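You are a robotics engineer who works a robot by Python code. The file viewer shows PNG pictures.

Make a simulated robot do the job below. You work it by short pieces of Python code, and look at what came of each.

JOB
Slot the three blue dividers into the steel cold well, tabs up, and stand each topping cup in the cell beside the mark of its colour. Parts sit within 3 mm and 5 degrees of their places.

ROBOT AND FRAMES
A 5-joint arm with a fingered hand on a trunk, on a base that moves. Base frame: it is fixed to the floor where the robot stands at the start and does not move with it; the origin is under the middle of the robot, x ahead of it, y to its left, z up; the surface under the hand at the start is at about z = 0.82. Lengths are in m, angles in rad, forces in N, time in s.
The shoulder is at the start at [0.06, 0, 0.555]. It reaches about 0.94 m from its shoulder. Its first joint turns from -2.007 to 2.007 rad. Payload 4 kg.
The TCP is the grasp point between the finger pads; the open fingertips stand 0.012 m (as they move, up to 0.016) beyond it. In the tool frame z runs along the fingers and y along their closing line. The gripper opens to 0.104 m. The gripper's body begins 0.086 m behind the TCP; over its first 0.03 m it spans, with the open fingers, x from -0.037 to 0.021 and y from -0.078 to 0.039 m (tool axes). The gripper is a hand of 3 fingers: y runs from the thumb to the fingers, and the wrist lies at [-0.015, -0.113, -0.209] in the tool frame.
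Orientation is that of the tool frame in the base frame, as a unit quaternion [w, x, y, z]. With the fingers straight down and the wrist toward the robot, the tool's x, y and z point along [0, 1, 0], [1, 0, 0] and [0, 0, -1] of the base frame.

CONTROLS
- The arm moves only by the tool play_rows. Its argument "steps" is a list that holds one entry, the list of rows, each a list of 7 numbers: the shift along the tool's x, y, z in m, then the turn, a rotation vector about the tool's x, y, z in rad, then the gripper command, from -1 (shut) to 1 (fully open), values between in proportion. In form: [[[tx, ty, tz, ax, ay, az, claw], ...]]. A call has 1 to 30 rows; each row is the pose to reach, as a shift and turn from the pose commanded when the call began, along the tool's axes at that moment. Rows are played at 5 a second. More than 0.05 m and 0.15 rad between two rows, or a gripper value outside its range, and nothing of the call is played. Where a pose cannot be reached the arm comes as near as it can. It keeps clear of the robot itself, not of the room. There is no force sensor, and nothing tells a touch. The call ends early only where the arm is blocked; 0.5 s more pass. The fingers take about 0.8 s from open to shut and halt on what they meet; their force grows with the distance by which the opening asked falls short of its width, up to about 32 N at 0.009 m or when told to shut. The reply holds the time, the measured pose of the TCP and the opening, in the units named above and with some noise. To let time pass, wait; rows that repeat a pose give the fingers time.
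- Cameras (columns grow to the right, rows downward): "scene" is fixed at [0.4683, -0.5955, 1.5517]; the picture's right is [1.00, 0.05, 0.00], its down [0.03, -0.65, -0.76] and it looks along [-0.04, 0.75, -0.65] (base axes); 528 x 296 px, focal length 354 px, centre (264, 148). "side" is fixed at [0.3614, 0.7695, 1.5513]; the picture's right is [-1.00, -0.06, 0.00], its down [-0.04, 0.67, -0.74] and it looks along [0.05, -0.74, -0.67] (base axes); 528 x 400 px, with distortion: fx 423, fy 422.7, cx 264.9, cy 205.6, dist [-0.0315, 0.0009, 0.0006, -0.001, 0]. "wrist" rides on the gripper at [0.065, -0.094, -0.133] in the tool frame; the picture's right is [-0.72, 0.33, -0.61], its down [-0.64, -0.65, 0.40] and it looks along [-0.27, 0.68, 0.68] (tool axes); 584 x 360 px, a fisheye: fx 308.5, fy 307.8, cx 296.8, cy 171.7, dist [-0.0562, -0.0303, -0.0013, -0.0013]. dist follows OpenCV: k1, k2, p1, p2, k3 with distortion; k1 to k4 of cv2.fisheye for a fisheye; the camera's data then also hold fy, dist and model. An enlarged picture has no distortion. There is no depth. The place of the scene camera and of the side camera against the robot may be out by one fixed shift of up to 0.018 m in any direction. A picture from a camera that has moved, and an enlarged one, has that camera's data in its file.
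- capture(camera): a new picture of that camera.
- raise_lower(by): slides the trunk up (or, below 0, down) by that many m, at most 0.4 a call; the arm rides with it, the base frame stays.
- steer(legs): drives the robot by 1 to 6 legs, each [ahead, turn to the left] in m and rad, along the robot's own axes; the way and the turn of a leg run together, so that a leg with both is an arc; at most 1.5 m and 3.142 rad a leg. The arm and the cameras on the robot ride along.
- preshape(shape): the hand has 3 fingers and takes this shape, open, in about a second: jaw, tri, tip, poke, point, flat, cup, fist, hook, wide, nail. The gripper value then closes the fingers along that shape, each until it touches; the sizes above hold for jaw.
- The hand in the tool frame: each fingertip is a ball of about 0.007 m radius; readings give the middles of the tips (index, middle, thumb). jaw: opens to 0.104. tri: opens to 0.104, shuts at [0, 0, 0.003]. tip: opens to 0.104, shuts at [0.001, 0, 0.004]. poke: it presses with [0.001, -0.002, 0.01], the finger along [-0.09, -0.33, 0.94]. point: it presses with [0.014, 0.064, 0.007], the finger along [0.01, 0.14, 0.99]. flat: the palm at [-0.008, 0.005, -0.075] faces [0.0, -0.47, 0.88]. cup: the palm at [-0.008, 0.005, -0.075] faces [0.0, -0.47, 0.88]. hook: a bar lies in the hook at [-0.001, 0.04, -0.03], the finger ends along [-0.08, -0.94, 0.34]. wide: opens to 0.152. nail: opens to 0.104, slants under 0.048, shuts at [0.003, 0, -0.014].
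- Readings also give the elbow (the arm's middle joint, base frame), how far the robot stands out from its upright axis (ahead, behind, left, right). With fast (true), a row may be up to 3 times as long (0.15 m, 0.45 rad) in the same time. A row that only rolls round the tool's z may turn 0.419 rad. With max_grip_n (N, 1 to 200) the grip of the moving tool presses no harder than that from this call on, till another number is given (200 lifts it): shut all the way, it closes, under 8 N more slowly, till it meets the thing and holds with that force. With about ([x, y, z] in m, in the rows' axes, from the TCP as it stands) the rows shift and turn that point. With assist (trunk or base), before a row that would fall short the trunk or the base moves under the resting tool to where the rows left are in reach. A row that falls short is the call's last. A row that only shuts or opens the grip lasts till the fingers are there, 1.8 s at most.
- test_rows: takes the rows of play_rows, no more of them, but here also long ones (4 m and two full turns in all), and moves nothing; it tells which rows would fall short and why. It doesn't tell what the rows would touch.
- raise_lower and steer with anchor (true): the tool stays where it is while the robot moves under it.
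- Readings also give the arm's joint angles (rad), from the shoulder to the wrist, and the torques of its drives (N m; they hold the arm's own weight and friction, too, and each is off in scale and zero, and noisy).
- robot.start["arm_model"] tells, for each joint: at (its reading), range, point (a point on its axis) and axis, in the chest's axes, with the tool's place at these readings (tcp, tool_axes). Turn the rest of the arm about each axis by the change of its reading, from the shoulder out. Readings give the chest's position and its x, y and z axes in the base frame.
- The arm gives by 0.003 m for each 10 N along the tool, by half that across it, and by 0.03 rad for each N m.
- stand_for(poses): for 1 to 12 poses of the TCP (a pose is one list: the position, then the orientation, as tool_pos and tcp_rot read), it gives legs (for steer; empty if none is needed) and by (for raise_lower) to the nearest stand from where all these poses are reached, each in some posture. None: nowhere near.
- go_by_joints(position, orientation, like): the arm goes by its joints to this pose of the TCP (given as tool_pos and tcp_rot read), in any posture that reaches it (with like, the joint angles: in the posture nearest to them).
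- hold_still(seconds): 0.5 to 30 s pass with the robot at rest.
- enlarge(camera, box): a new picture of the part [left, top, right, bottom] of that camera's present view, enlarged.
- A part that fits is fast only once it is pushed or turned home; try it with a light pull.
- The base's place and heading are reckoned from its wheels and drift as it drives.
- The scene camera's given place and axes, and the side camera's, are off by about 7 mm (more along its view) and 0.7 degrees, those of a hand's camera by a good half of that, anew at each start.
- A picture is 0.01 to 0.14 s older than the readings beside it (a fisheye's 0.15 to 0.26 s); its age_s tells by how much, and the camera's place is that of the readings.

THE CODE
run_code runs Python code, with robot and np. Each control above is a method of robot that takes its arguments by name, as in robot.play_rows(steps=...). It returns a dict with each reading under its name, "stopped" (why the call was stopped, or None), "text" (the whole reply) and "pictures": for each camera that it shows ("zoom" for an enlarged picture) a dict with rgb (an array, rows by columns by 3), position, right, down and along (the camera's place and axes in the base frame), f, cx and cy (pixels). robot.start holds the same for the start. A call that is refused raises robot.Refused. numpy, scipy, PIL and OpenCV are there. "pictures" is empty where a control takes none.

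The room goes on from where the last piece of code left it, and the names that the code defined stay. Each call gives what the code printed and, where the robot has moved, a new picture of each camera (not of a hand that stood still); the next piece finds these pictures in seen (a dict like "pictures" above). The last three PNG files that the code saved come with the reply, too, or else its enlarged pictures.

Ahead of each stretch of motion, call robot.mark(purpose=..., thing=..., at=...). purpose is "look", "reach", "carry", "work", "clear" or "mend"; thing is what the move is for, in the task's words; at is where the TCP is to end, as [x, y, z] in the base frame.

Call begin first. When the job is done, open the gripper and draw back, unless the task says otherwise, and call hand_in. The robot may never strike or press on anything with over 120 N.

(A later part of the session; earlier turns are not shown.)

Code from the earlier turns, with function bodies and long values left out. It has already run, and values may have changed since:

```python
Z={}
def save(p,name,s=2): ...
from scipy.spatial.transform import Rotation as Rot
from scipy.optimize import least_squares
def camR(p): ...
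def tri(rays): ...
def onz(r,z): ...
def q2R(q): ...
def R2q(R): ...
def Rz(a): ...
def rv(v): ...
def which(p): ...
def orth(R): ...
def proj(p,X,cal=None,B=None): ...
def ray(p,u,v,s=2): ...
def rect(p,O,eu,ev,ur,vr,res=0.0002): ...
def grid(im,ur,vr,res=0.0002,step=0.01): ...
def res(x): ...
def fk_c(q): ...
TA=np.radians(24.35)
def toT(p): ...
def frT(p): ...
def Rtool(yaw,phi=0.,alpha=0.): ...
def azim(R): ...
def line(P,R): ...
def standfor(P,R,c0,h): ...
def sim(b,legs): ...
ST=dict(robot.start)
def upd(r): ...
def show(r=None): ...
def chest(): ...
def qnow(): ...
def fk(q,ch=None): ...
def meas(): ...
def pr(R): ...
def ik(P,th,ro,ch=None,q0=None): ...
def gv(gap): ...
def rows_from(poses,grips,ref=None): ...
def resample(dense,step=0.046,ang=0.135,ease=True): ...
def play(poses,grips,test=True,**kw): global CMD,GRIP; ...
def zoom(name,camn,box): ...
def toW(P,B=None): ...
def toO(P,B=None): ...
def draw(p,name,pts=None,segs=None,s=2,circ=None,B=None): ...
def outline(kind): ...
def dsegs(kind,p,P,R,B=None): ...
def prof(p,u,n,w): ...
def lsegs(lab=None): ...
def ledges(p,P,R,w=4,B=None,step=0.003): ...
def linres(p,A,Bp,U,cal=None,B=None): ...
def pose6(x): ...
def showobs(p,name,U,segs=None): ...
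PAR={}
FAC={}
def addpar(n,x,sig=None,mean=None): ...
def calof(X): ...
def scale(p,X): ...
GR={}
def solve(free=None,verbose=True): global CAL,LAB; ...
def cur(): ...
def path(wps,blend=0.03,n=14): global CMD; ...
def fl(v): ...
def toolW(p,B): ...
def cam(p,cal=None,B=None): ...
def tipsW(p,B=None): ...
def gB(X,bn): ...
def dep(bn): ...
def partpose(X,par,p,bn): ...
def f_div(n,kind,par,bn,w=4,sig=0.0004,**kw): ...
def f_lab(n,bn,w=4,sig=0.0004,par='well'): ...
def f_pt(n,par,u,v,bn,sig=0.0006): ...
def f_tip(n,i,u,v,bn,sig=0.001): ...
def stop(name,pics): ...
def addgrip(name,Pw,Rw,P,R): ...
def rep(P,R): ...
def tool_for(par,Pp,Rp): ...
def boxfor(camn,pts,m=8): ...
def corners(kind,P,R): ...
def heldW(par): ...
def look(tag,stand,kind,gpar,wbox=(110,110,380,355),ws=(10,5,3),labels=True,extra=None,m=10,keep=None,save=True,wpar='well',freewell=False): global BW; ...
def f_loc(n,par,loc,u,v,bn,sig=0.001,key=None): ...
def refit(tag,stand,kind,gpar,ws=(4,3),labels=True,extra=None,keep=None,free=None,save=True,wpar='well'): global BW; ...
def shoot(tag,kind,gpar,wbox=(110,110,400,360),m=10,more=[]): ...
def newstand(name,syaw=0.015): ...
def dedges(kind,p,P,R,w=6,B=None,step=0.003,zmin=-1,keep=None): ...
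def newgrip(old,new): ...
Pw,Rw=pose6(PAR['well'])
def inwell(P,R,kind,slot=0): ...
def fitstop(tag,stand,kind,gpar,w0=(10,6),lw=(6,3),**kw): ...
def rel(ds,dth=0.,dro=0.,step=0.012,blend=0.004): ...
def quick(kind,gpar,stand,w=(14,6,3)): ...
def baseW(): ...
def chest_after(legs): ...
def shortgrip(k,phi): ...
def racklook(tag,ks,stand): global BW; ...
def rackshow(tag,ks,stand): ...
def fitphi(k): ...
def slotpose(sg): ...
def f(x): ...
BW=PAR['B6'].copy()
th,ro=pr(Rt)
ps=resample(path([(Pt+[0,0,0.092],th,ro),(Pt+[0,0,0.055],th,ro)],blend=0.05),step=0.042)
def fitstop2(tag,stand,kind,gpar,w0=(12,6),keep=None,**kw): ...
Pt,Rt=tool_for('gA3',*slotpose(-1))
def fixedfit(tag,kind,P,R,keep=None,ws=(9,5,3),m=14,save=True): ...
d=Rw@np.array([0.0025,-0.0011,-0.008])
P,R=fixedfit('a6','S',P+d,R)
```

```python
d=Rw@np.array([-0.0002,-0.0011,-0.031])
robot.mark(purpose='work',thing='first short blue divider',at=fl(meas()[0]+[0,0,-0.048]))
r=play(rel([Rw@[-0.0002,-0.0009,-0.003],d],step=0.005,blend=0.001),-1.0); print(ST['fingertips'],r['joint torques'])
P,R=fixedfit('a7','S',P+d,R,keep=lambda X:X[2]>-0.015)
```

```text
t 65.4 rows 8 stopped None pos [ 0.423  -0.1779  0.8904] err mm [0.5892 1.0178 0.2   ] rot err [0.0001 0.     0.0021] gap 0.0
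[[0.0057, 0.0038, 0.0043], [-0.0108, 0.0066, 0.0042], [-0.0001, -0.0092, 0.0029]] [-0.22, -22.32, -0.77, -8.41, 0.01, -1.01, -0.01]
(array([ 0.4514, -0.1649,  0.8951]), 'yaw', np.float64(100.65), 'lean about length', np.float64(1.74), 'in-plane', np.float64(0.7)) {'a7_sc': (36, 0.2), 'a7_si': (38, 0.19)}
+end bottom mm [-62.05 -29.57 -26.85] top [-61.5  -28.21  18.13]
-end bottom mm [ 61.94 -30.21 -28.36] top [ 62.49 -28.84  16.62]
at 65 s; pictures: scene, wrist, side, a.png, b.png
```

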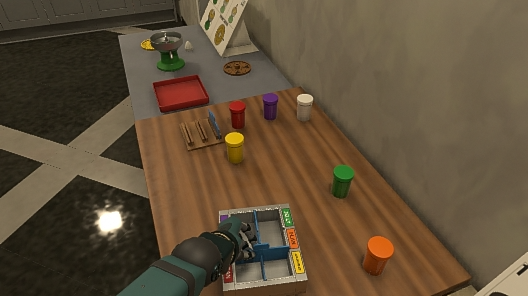

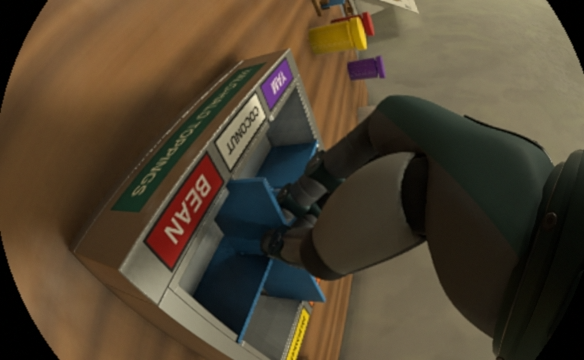

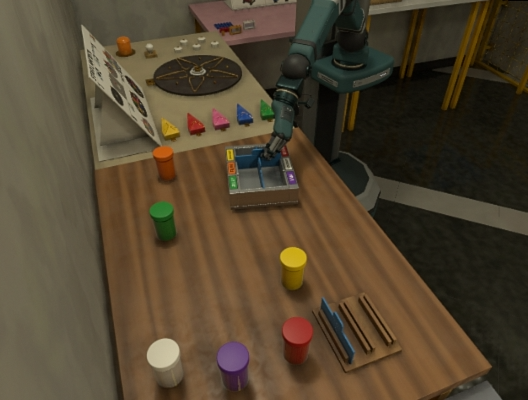

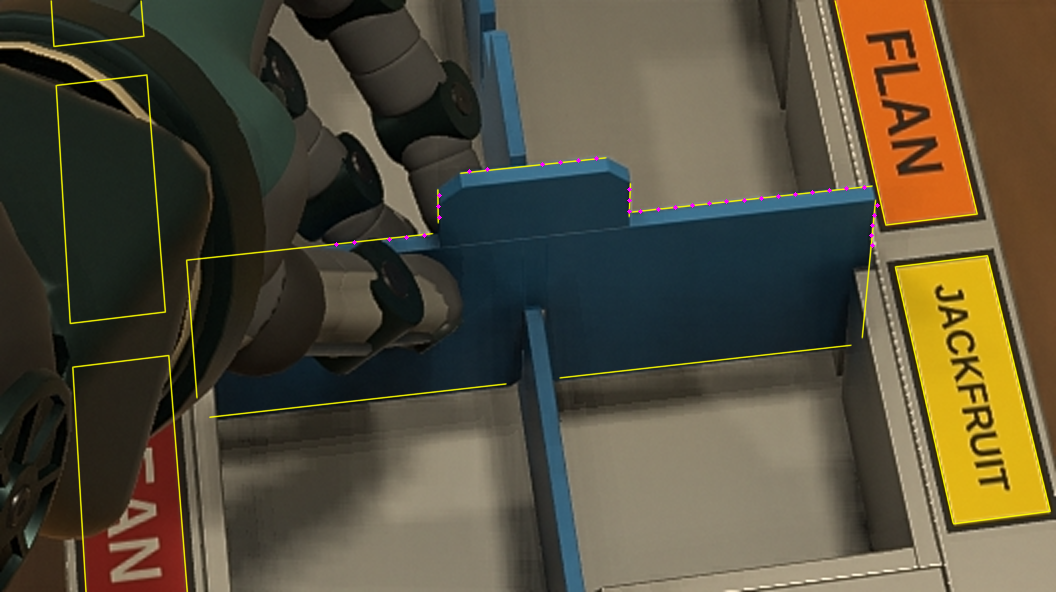

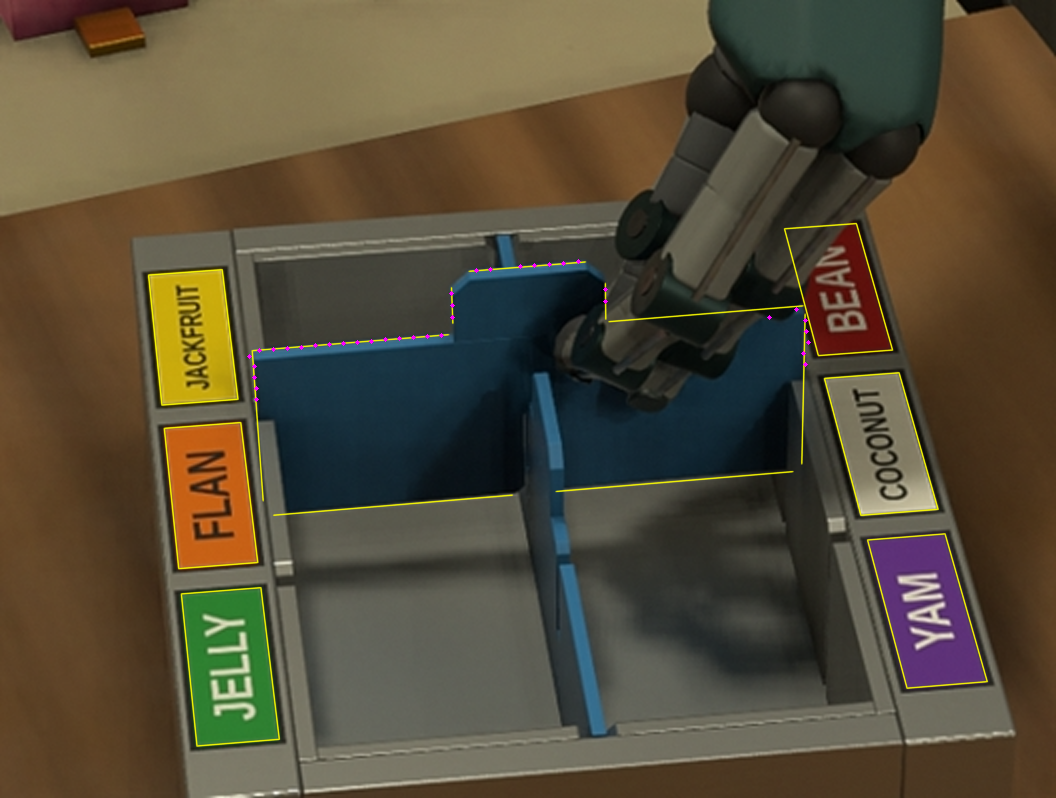

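```python
d=Rw@np.array([-0.0004,-0.0013,-0.0185])
r=play(rel([Rw@[-0.0004,-0.001,-0.006],d],step=0.005,blend=0.002),-1.0); print(ST['fingertips'],r['joint torques'])
P,R=fixedfit('a8','S',P+d+[0,0,0.001],R,keep=lambda X:X[2]>-0.001,ws=(5,3))
```

```text
t 66.9 rows 5 stopped None pos [ 0.4225 -0.1784  0.872 ] err mm [-0.3523  0.852   0.1   ] rot err [0.0001 0.     0.0026] gap 0.0
[[0.0059, 0.0052, 0.0034], [-0.0108, 0.0066, 0.0042], [-0.0004, -0.0083, 0.0014]] [0.21, -20.05, -0.67, -7.73, 0.01, -0.41, 0.02]
(array([ 0.4512, -0.1665,  0.878 ]), 'yaw', np.float64(100.64), 'lean about length', np.float64(0.16), 'in-plane', np.float64(-0.25)) {'a8_sc': (31, 0.12), 'a8_si': (28, 0.3)}
+end bottom mm [-61.73 -29.88 -44.95] top [-61.92 -29.75   0.05]
-end bottom mm [ 62.27 -30.48 -44.4 ] top [ 62.07 -30.35   0.6 ]
at 67 s; pictures: scene, wrist, side, a.png, b.png
```

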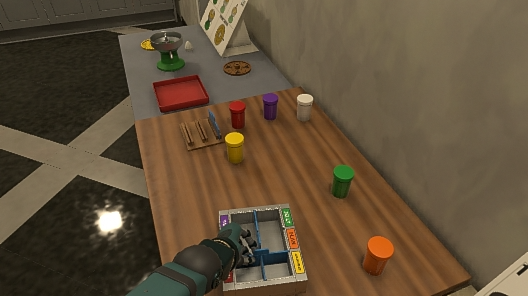

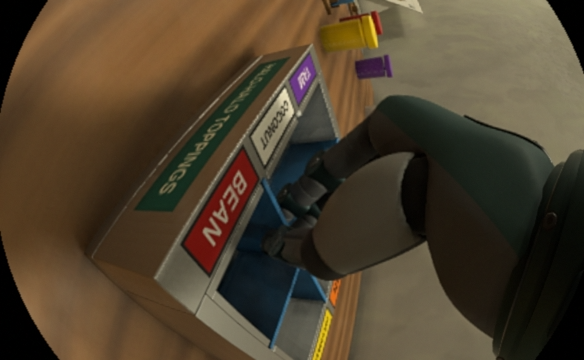

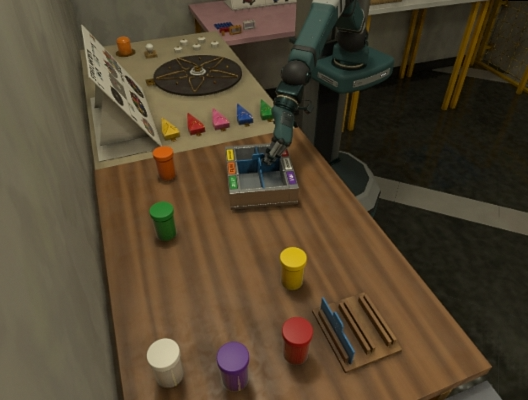

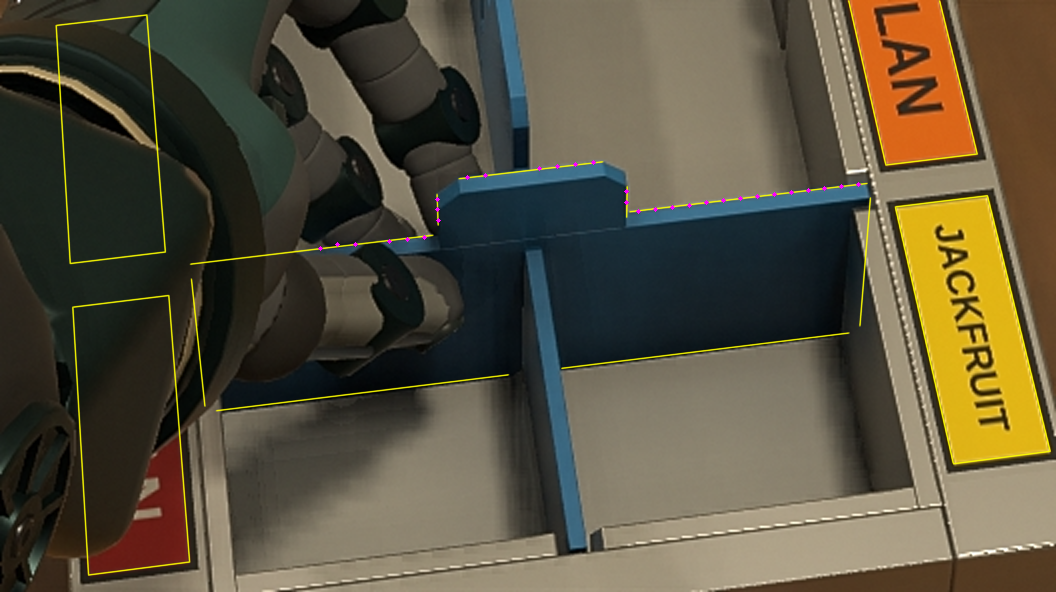

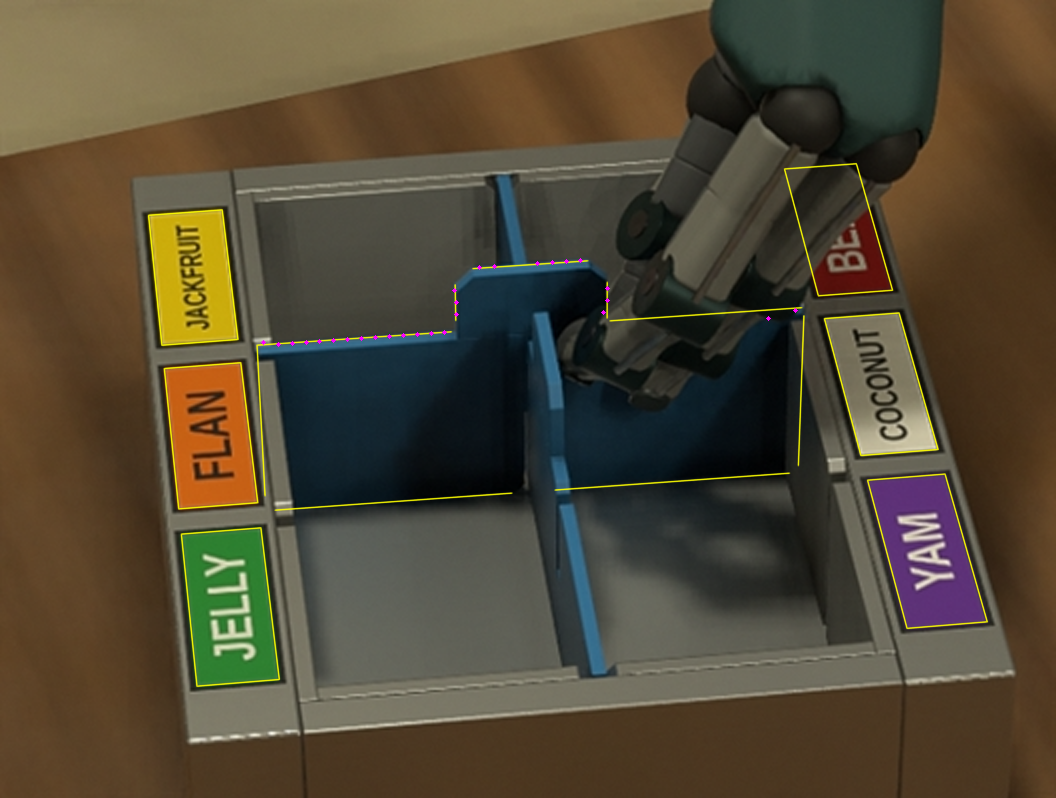

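```python
P,th,ro,q=cur(); CMD=fk(q)
robot.mark(purpose='clear',thing='first short blue divider',at=fl(P+[0,0,0.07]))
r=play([CMD],[gv(0.018)],test=False)
PHI=np.radians(29); Pg,Rg=shortgrip('B',PHI); thS,roS=pr(Rg)
def f(x):
    c,h=chest_after([[x[0],x[1]]]); return [standfor(Pg,Rg,c,h)[0],toT(toW(c))[0]+0.215]
x=least_squares(f,[1.4,-0.5]).x; ch=chest_after([list(x)]); print(x,toT(toW(ch[0])),np.degrees(ch[1]+BW[2]-TA),standfor(Pg,Rg,*ch))
a=azim(Rg); qh=ik(Pg+[0,0,0.09]-0.09*np.array([np.cos(a),np.sin(a),0]),thS,roS,ch=ch); Ph=fk(qh)[0]; print(qh,toT(toW(Ph)),Ph)
for t in np.linspace(0,1,6):
    c=chest_after([list(x*t)]); print(toT(toW(c[0])),toT(toW(fk(qh,c)[0])))
up=P+Rw@[-0.012,0,0.08]
ps=resample(path([(up,th,ro),(Ph,thS,roS)],blend=0.04),step=0.045)
r=play(ps,gv(0.02))
P,R=fixedfit('a9','S',*slotpose(-1),keep=lambda X:X[2]>-0.001,ws=(5,3))
```

```text
t 68.2 rows 1 stopped None pos [ 0.4219 -0.1797  0.8726] err mm [-0.6 -1.3  0.6] rot err [0.0001 0.     0.0019] gap 0.0177
[ 1.463  -0.5421] [-0.215   0.5386] 74.75152288672533 (np.float64(2.032117258881682e-12), np.float64(0.5512369218667057), np.float64(-107.4901339181363))
[ 1.876   0.2682  1.7548  0.3211 -0.7446] [ 0.3795 -0.8793] [ 0.7036 -0.6559  0.9598]
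[-0.2079 -0.9066] [ 0.3795 -0.8793]
[-0.2722 -0.6213] [ 0.3147 -0.6578]
[-0.3053 -0.3307] [ 0.2742 -0.4305]
[-0.3067 -0.0382] [ 0.2585 -0.2001]
[-0.2765  0.2527] [0.2679 0.0305]
[-0.215   0.5386] [0.3022 0.2589]
t 71.8 rows 15 stopped None pos [ 0.7056 -0.6553  0.9615] err mm [2.0125 0.5962 1.7228] rot err [-0.0006  0.0027  0.0016] gap 0.0191
(array([ 0.4513, -0.1671,  0.8782]), 'yaw', np.float64(100.91), 'lean about length', np.float64(-0.05), 'in-plane', np.float64(0.01)) {'a9_sc': (39, 0.03), 'a9_si': (40, 0.07)}
+end bottom mm [-61.99 -30.63 -44.52] top [-61.98 -30.67   0.48]
-end bottom mm [ 62.01 -30.65 -44.54] top [ 62.02 -30.69   0.46]
at 72 s; pictures: scene, wrist, side, a.png, b.png
```

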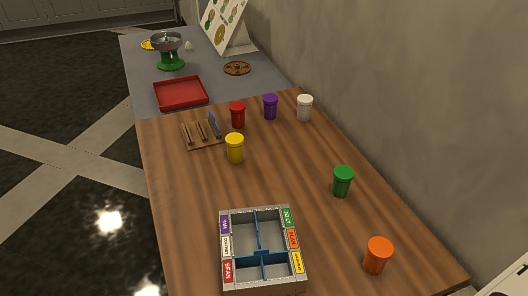

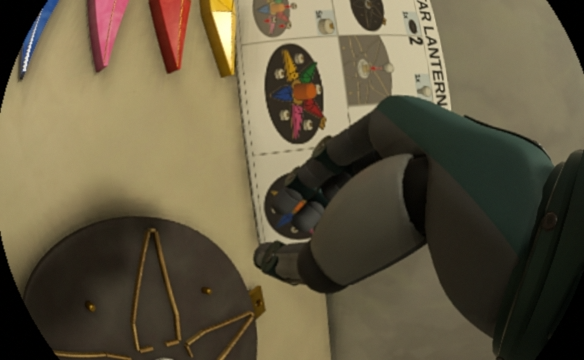

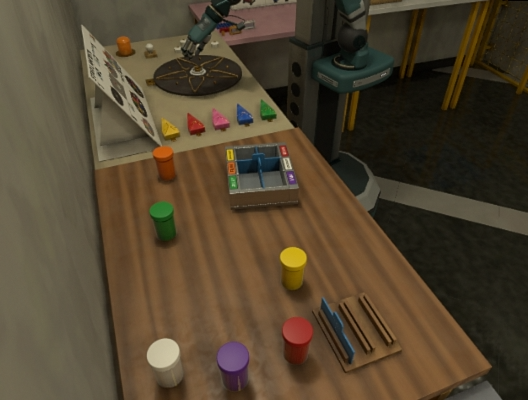

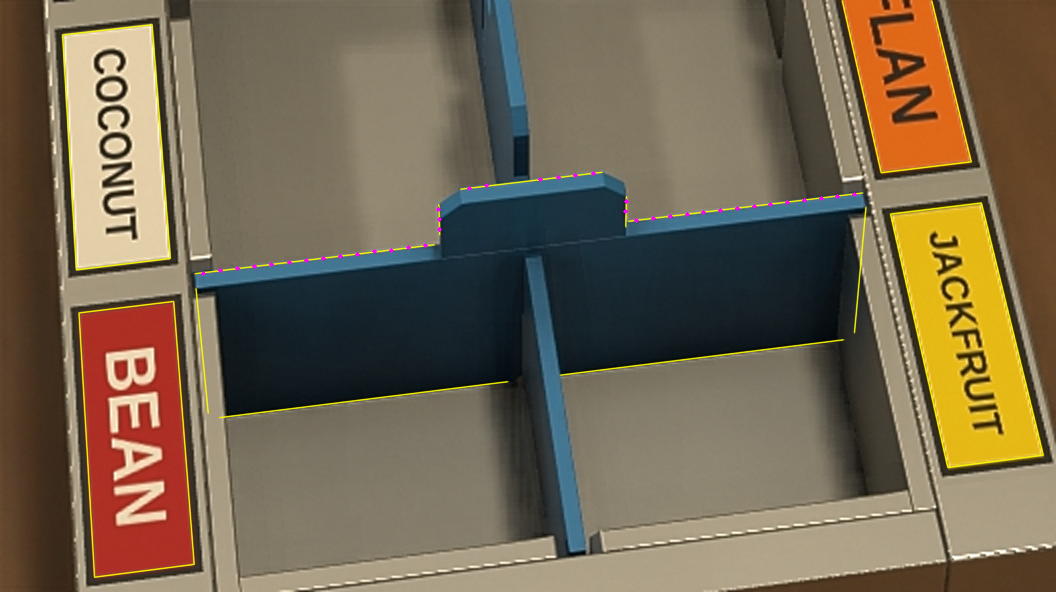

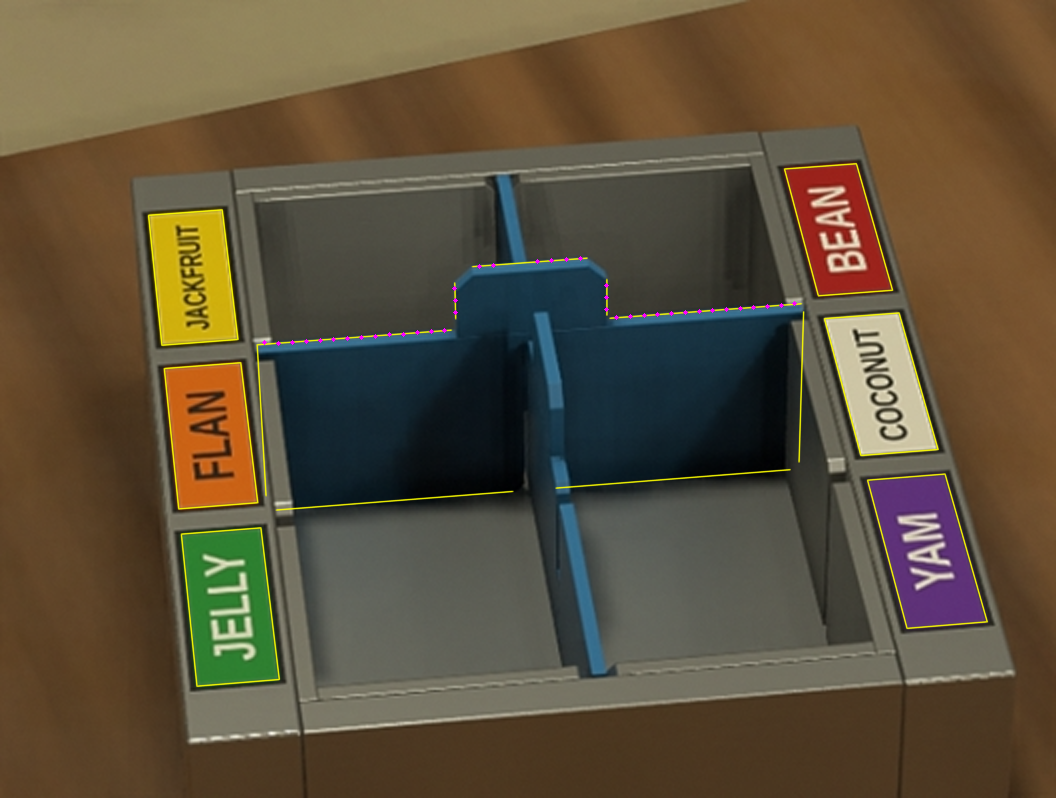

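```python
robot.mark(purpose='reach',thing='second short blue divider',at=fl(Pg))
r=upd(robot.steer(legs=[[float(x[0]/1.018),float(x[1]/1.015)]])); show(r); print(standfor(Pg,Rg,*chest()))
BW=(BW+PAR['B5'])/2
newstand('B8',0.03); racklook('b1','B','B8'); rackshow('b1','B','B8')
```

```text
stopped None; t 78.8; tool_pos [0.1712, 0.3402, 0.9603]; tcp_rot [0.209, 0.532, 0.809, -0.139]; finger_gap 0.0191; joint angles [1.876, 0.276, 0.0, 1.74, 0.0, 0.33, -0.745]; robot x, y, heading [-0.4175, 0.3947, 1.711]; chest position [-0.4167, 0.394, 0.9538]; stands out [0.286, 0.286, 0.326, 0.63]; 
(np.float64(-0.003587208775216235), np.float64(0.5443821225531927), np.float64(-106.40970636614625))
at 79 s; pictures: scene, wrist, side, a.png, b.png, c.png
```

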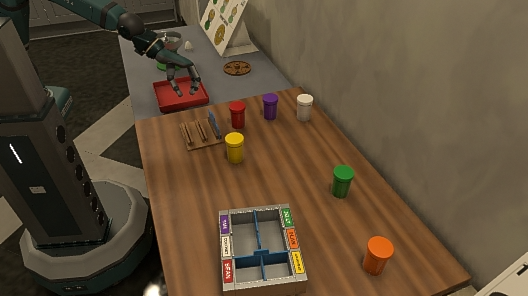

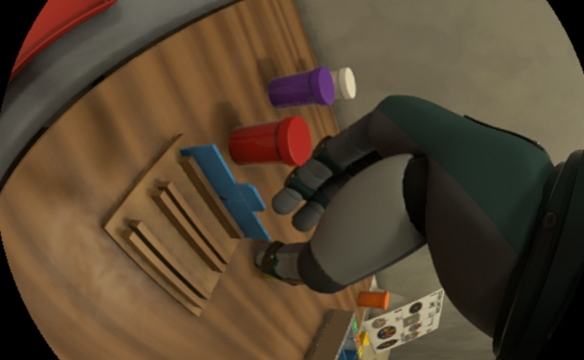

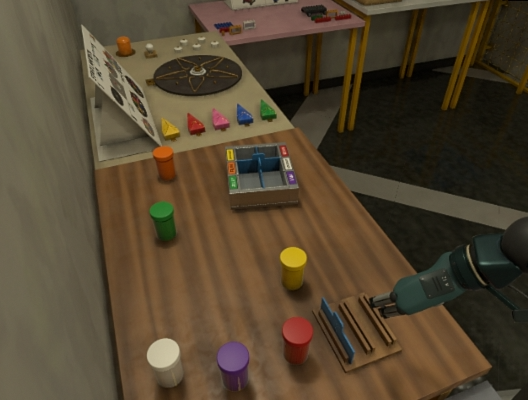

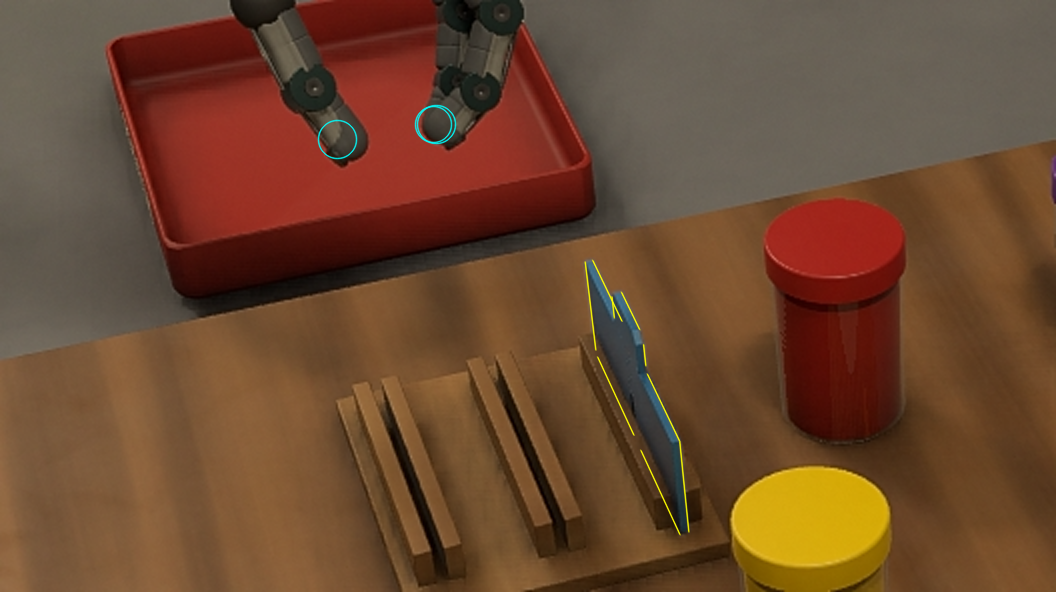

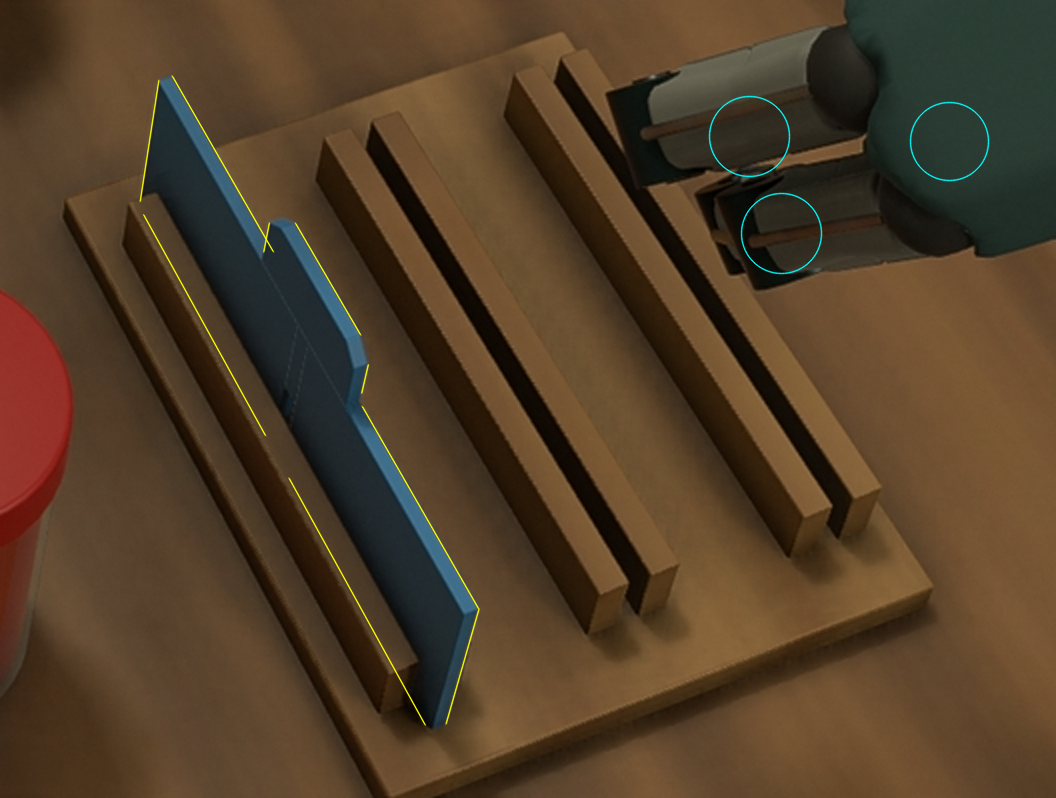

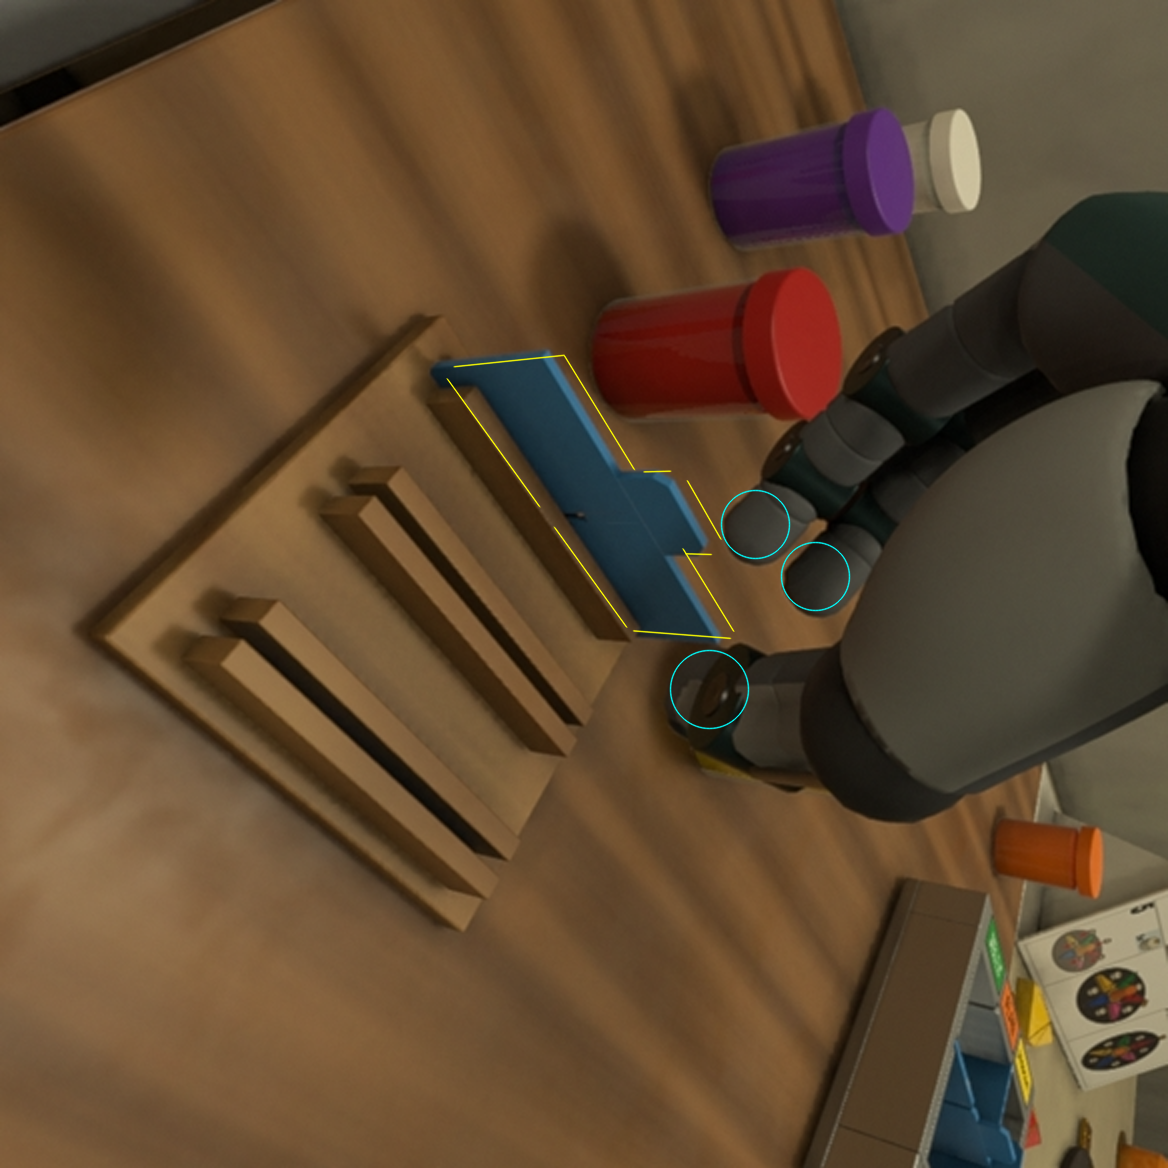

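```python
bn=('B8','Tb1')
for par,loc,u,v in [('rB',[0,0.062,0],547,353),('rB',[0,-0.062,0],717,637)]: f_loc('b1_w',par,loc,u,v,bn,key=par+str(loc))
f_pt('b1_w','orange',1095,862,bn,0.002); f_pt('b1_w','white',962,160,bn,0.002); f_tip('b1_sc',2,350,141,bn,0.0015)
solve(['B8'],verbose=False)
for w in (4,3):
    f_div('b1_w','B','rB',bn,w=w,zmin=-0.028); solve(['B8','Tb1'],verbose=w==3)
BW=PAR['B8'].copy()
phi=fitphi('B'); Pg,Rg=shortgrip('B',phi); Pg=Pg+Rg[:,1]*0.0015+[0,0,-0.001]; thS,roS=pr(Rg); print(np.degrees(phi),Pg,meas()[0],ik(Pg,thS,roS))
robot.mark(purpose='reach',thing='second short blue divider',at=fl(Pg))
ps=resample(path([(Pg+[0,0,0.06],thS,roS),(Pg,thS,roS)],blend=0.028),step=0.024)
r=play(ps,[gv(x) for x in np.linspace(0.02,0.017,len(ps))])
racklook('b2','B','B8'); f_div('b2_w','B','rB',('B8','Tb2'),w=8,zmin=-0.028); solve(['Tb2'],verbose=False); rackshow('b2','B','B8')
P,R=toolW(Z['b2_w'],gB(PAR,('B8','Tb2'))); Pa,Ra=pose6(PAR['rB']); print('TCP in divider frame',Ra.T@(P-Pa)*1000,np.degrees(np.arctan2(R[1,1],R[0,1])))
```

```text
B8 [ 0.0217 -0.0039  0.016   0.0003] +- [0.9843 0.7331 2.5587 0.4016]
Tb1 [-0.0001  0.     -0.0002 -0.0007 -0.0007  0.0003] +- [0.4786 0.5    0.4269 1.8323 1.4232 1.9459]
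{('b1_w', 'rB[0, 0.062, 0]'): (2, 0.24), ('b1_w', 'rB[0, -0.062, 0]'): (2, 1.0), ('b1_w', 'orange'): (2, 0.1), ('b1_w', 'white'): (2, 0.44), ('b1_sc', 'tip2'): (2, 0.55), ('b1_w', 'rB'): (59, 0.07)}
27.50385051940022 [0.2429 0.348  0.8684] [0.1712 0.3402 0.9603] [ 1.8493  0.575   1.5575  0.2254 -0.7135]
t 81.3 rows 7 stopped None pos [0.2423 0.3485 0.8692] err mm [-0.5967  0.5333  0.7818] rot err [ 0.0049 -0.0015 -0.0009] gap 0.0166
TCP in divider frame [ 1.1613 23.6072 -4.5845] 24.428997478860378
at 81 s; pictures: scene, wrist, side, a.png, b.png, c.png
```

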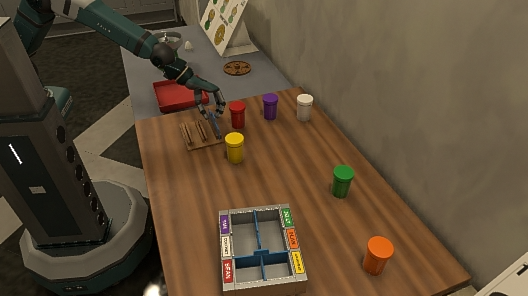

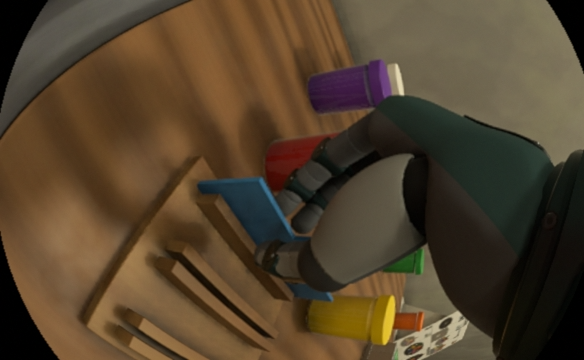

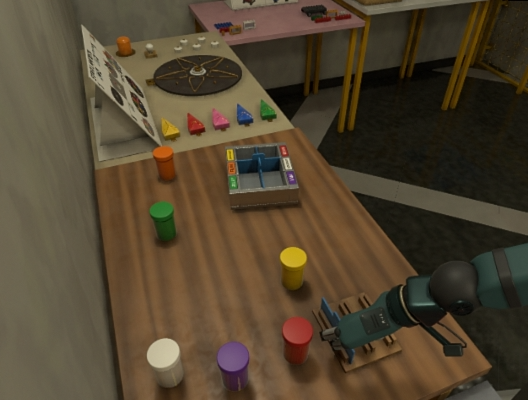

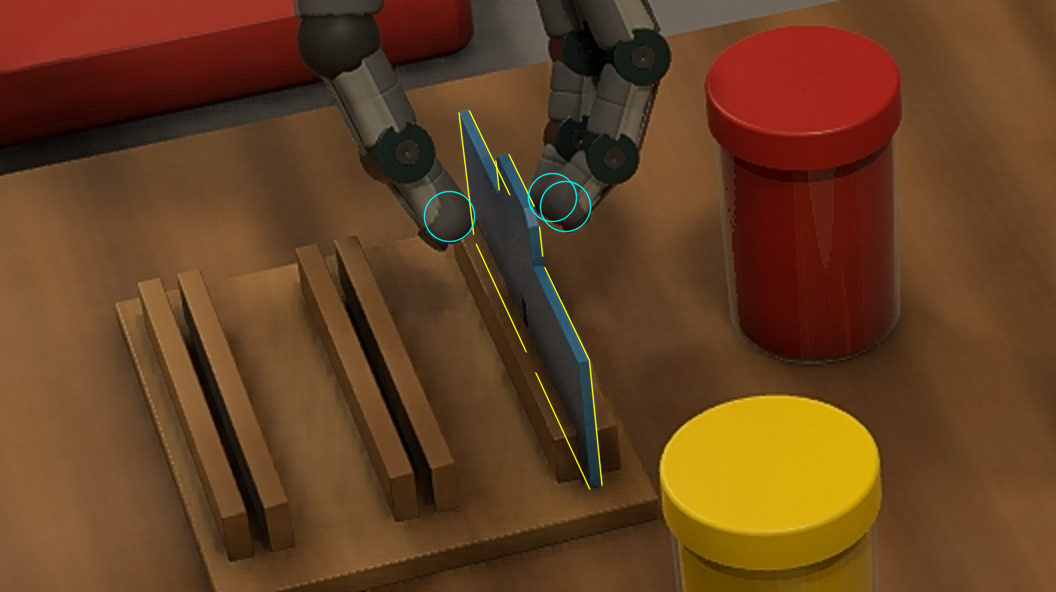

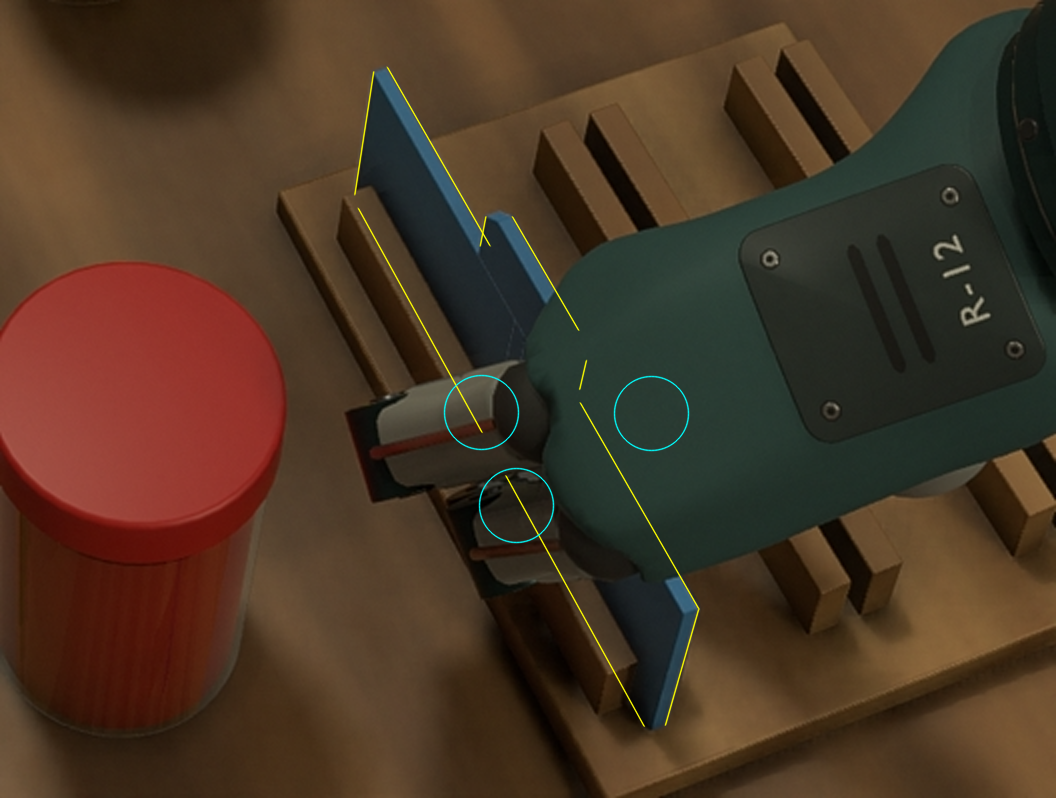

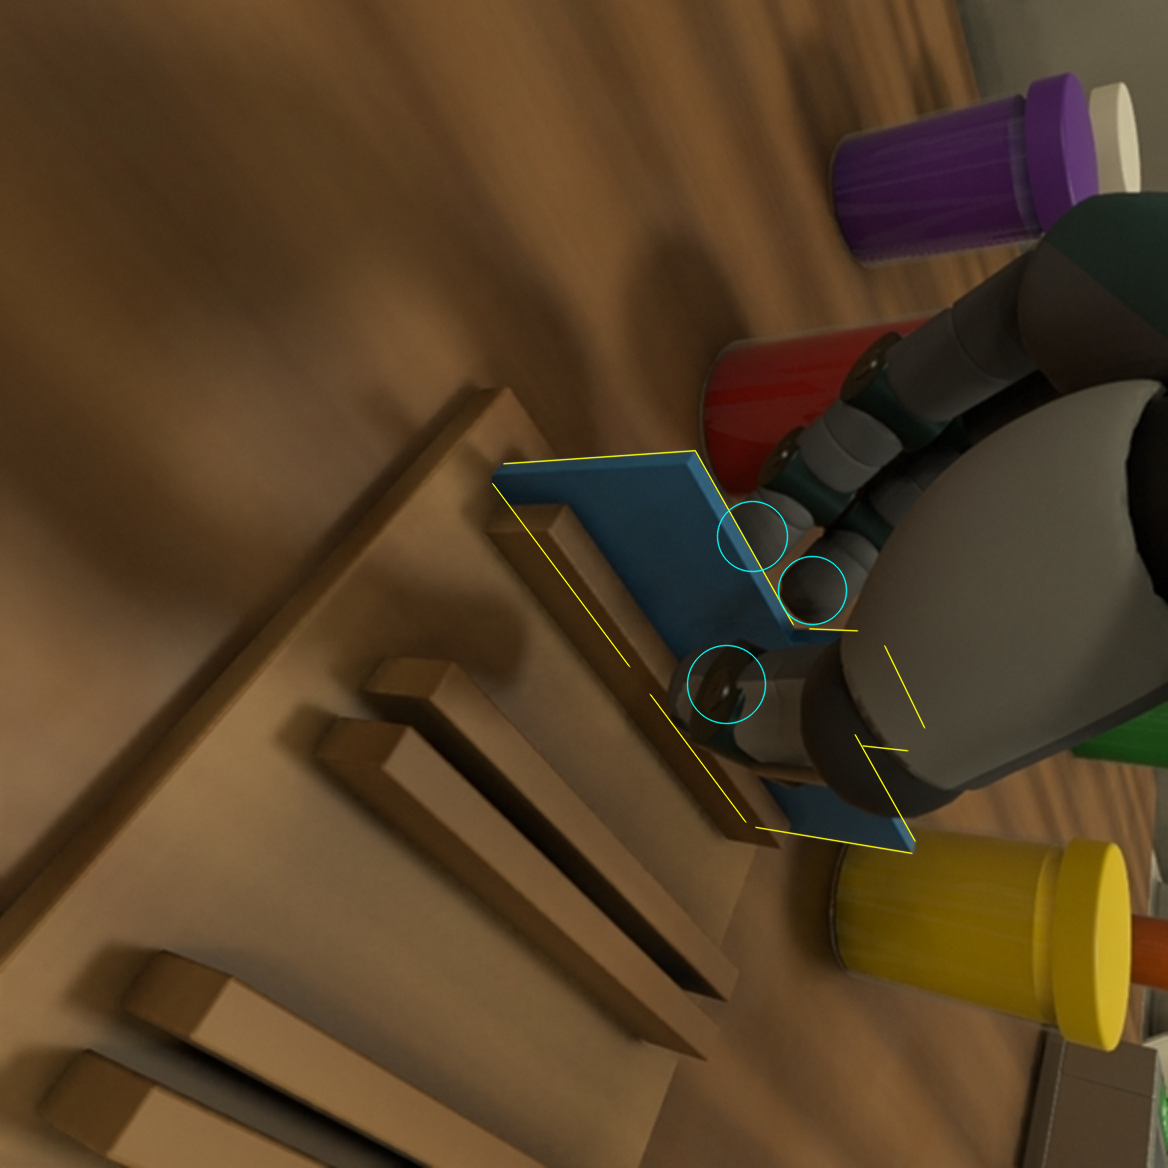

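```python
Pg0,Rg0=toolW(Z['b2_w'],gB(PAR,('B8','Tb2')))
r=play([CMD],[-1.0],test=False,max_grip_n=7); print(ST['fingertips'])
robot.mark(purpose='carry',thing='second short blue divider',at=fl(toO(Pw+Rw@[-0.023,0.03,-0.004])))
a=azim(Rg0); e=np.array([np.cos(a),np.sin(a),0])
r=play(rel([[0,0,0.085],[0,0,0.10]-0.09*e],step=0.026,blend=0.04),-1.0); print(ST['fingertips'])
GR['gB']=Rg0.T@Ra; addpar('gB',np.r_[Rg0.T@(Pa-Pg0),0,0,0],[.01]*3+[.2]*3)
shoot('b3','S','gB'); bn=('B8','Tb3')
for w in (14,8):
    for n in('_sc','_si','_w'): f_div('b3'+n,'S','gB',bn,w=w)
    solve(['gB'],verbose=False)
P,R=refit('b3','B8','S','gB',labels=False); print(np.degrees(PAR['gB'][3:]))
```

```text
t 82.4 rows 1 stopped None pos [0.2424 0.3486 0.8692] err mm [-0.4967  0.6333  0.7818] rot err [ 0.0049 -0.0015 -0.0009] gap 0.0
[[0.0057, 0.0035, 0.0044], [-0.0112, 0.005, 0.0039], [-0.0005, -0.01, 0.0035]]
t 84.4 rows 8 stopped None pos [0.154  0.3628 0.9716] err mm [0.7727 2.0251 2.4   ] rot err [-0.0005 -0.0038  0.0071] gap 0.0001
[[0.0057, 0.0035, 0.0044], [-0.0112, 0.005, 0.0039], [0.0002, -0.0095, 0.0022]]
B8 [ 0.0216 -0.0038  0.0152  0.0001] T [ 0.0003 -0.0003  0.0005  0.0002  0.0006  0.0018] gB [-0.0235 -0.0039  0.0062  0.0134  0.0687 -0.0476]
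(array([0.1756, 0.3382, 0.9758]), 'yaw', np.float64(21.64), 'lean about length', np.float64(3.73), 'in-plane', np.float64(0.63))
{('b3_sc', 'gB'): (90, 0.14), ('b3_si', 'gB'): (86, 0.14), ('b3_w', 'gB'): (87, 0.13)}
[ 0.7696  3.9369 -2.7267]
at 84 s; pictures: scene, wrist, side, a.png, b.png, c.png
```

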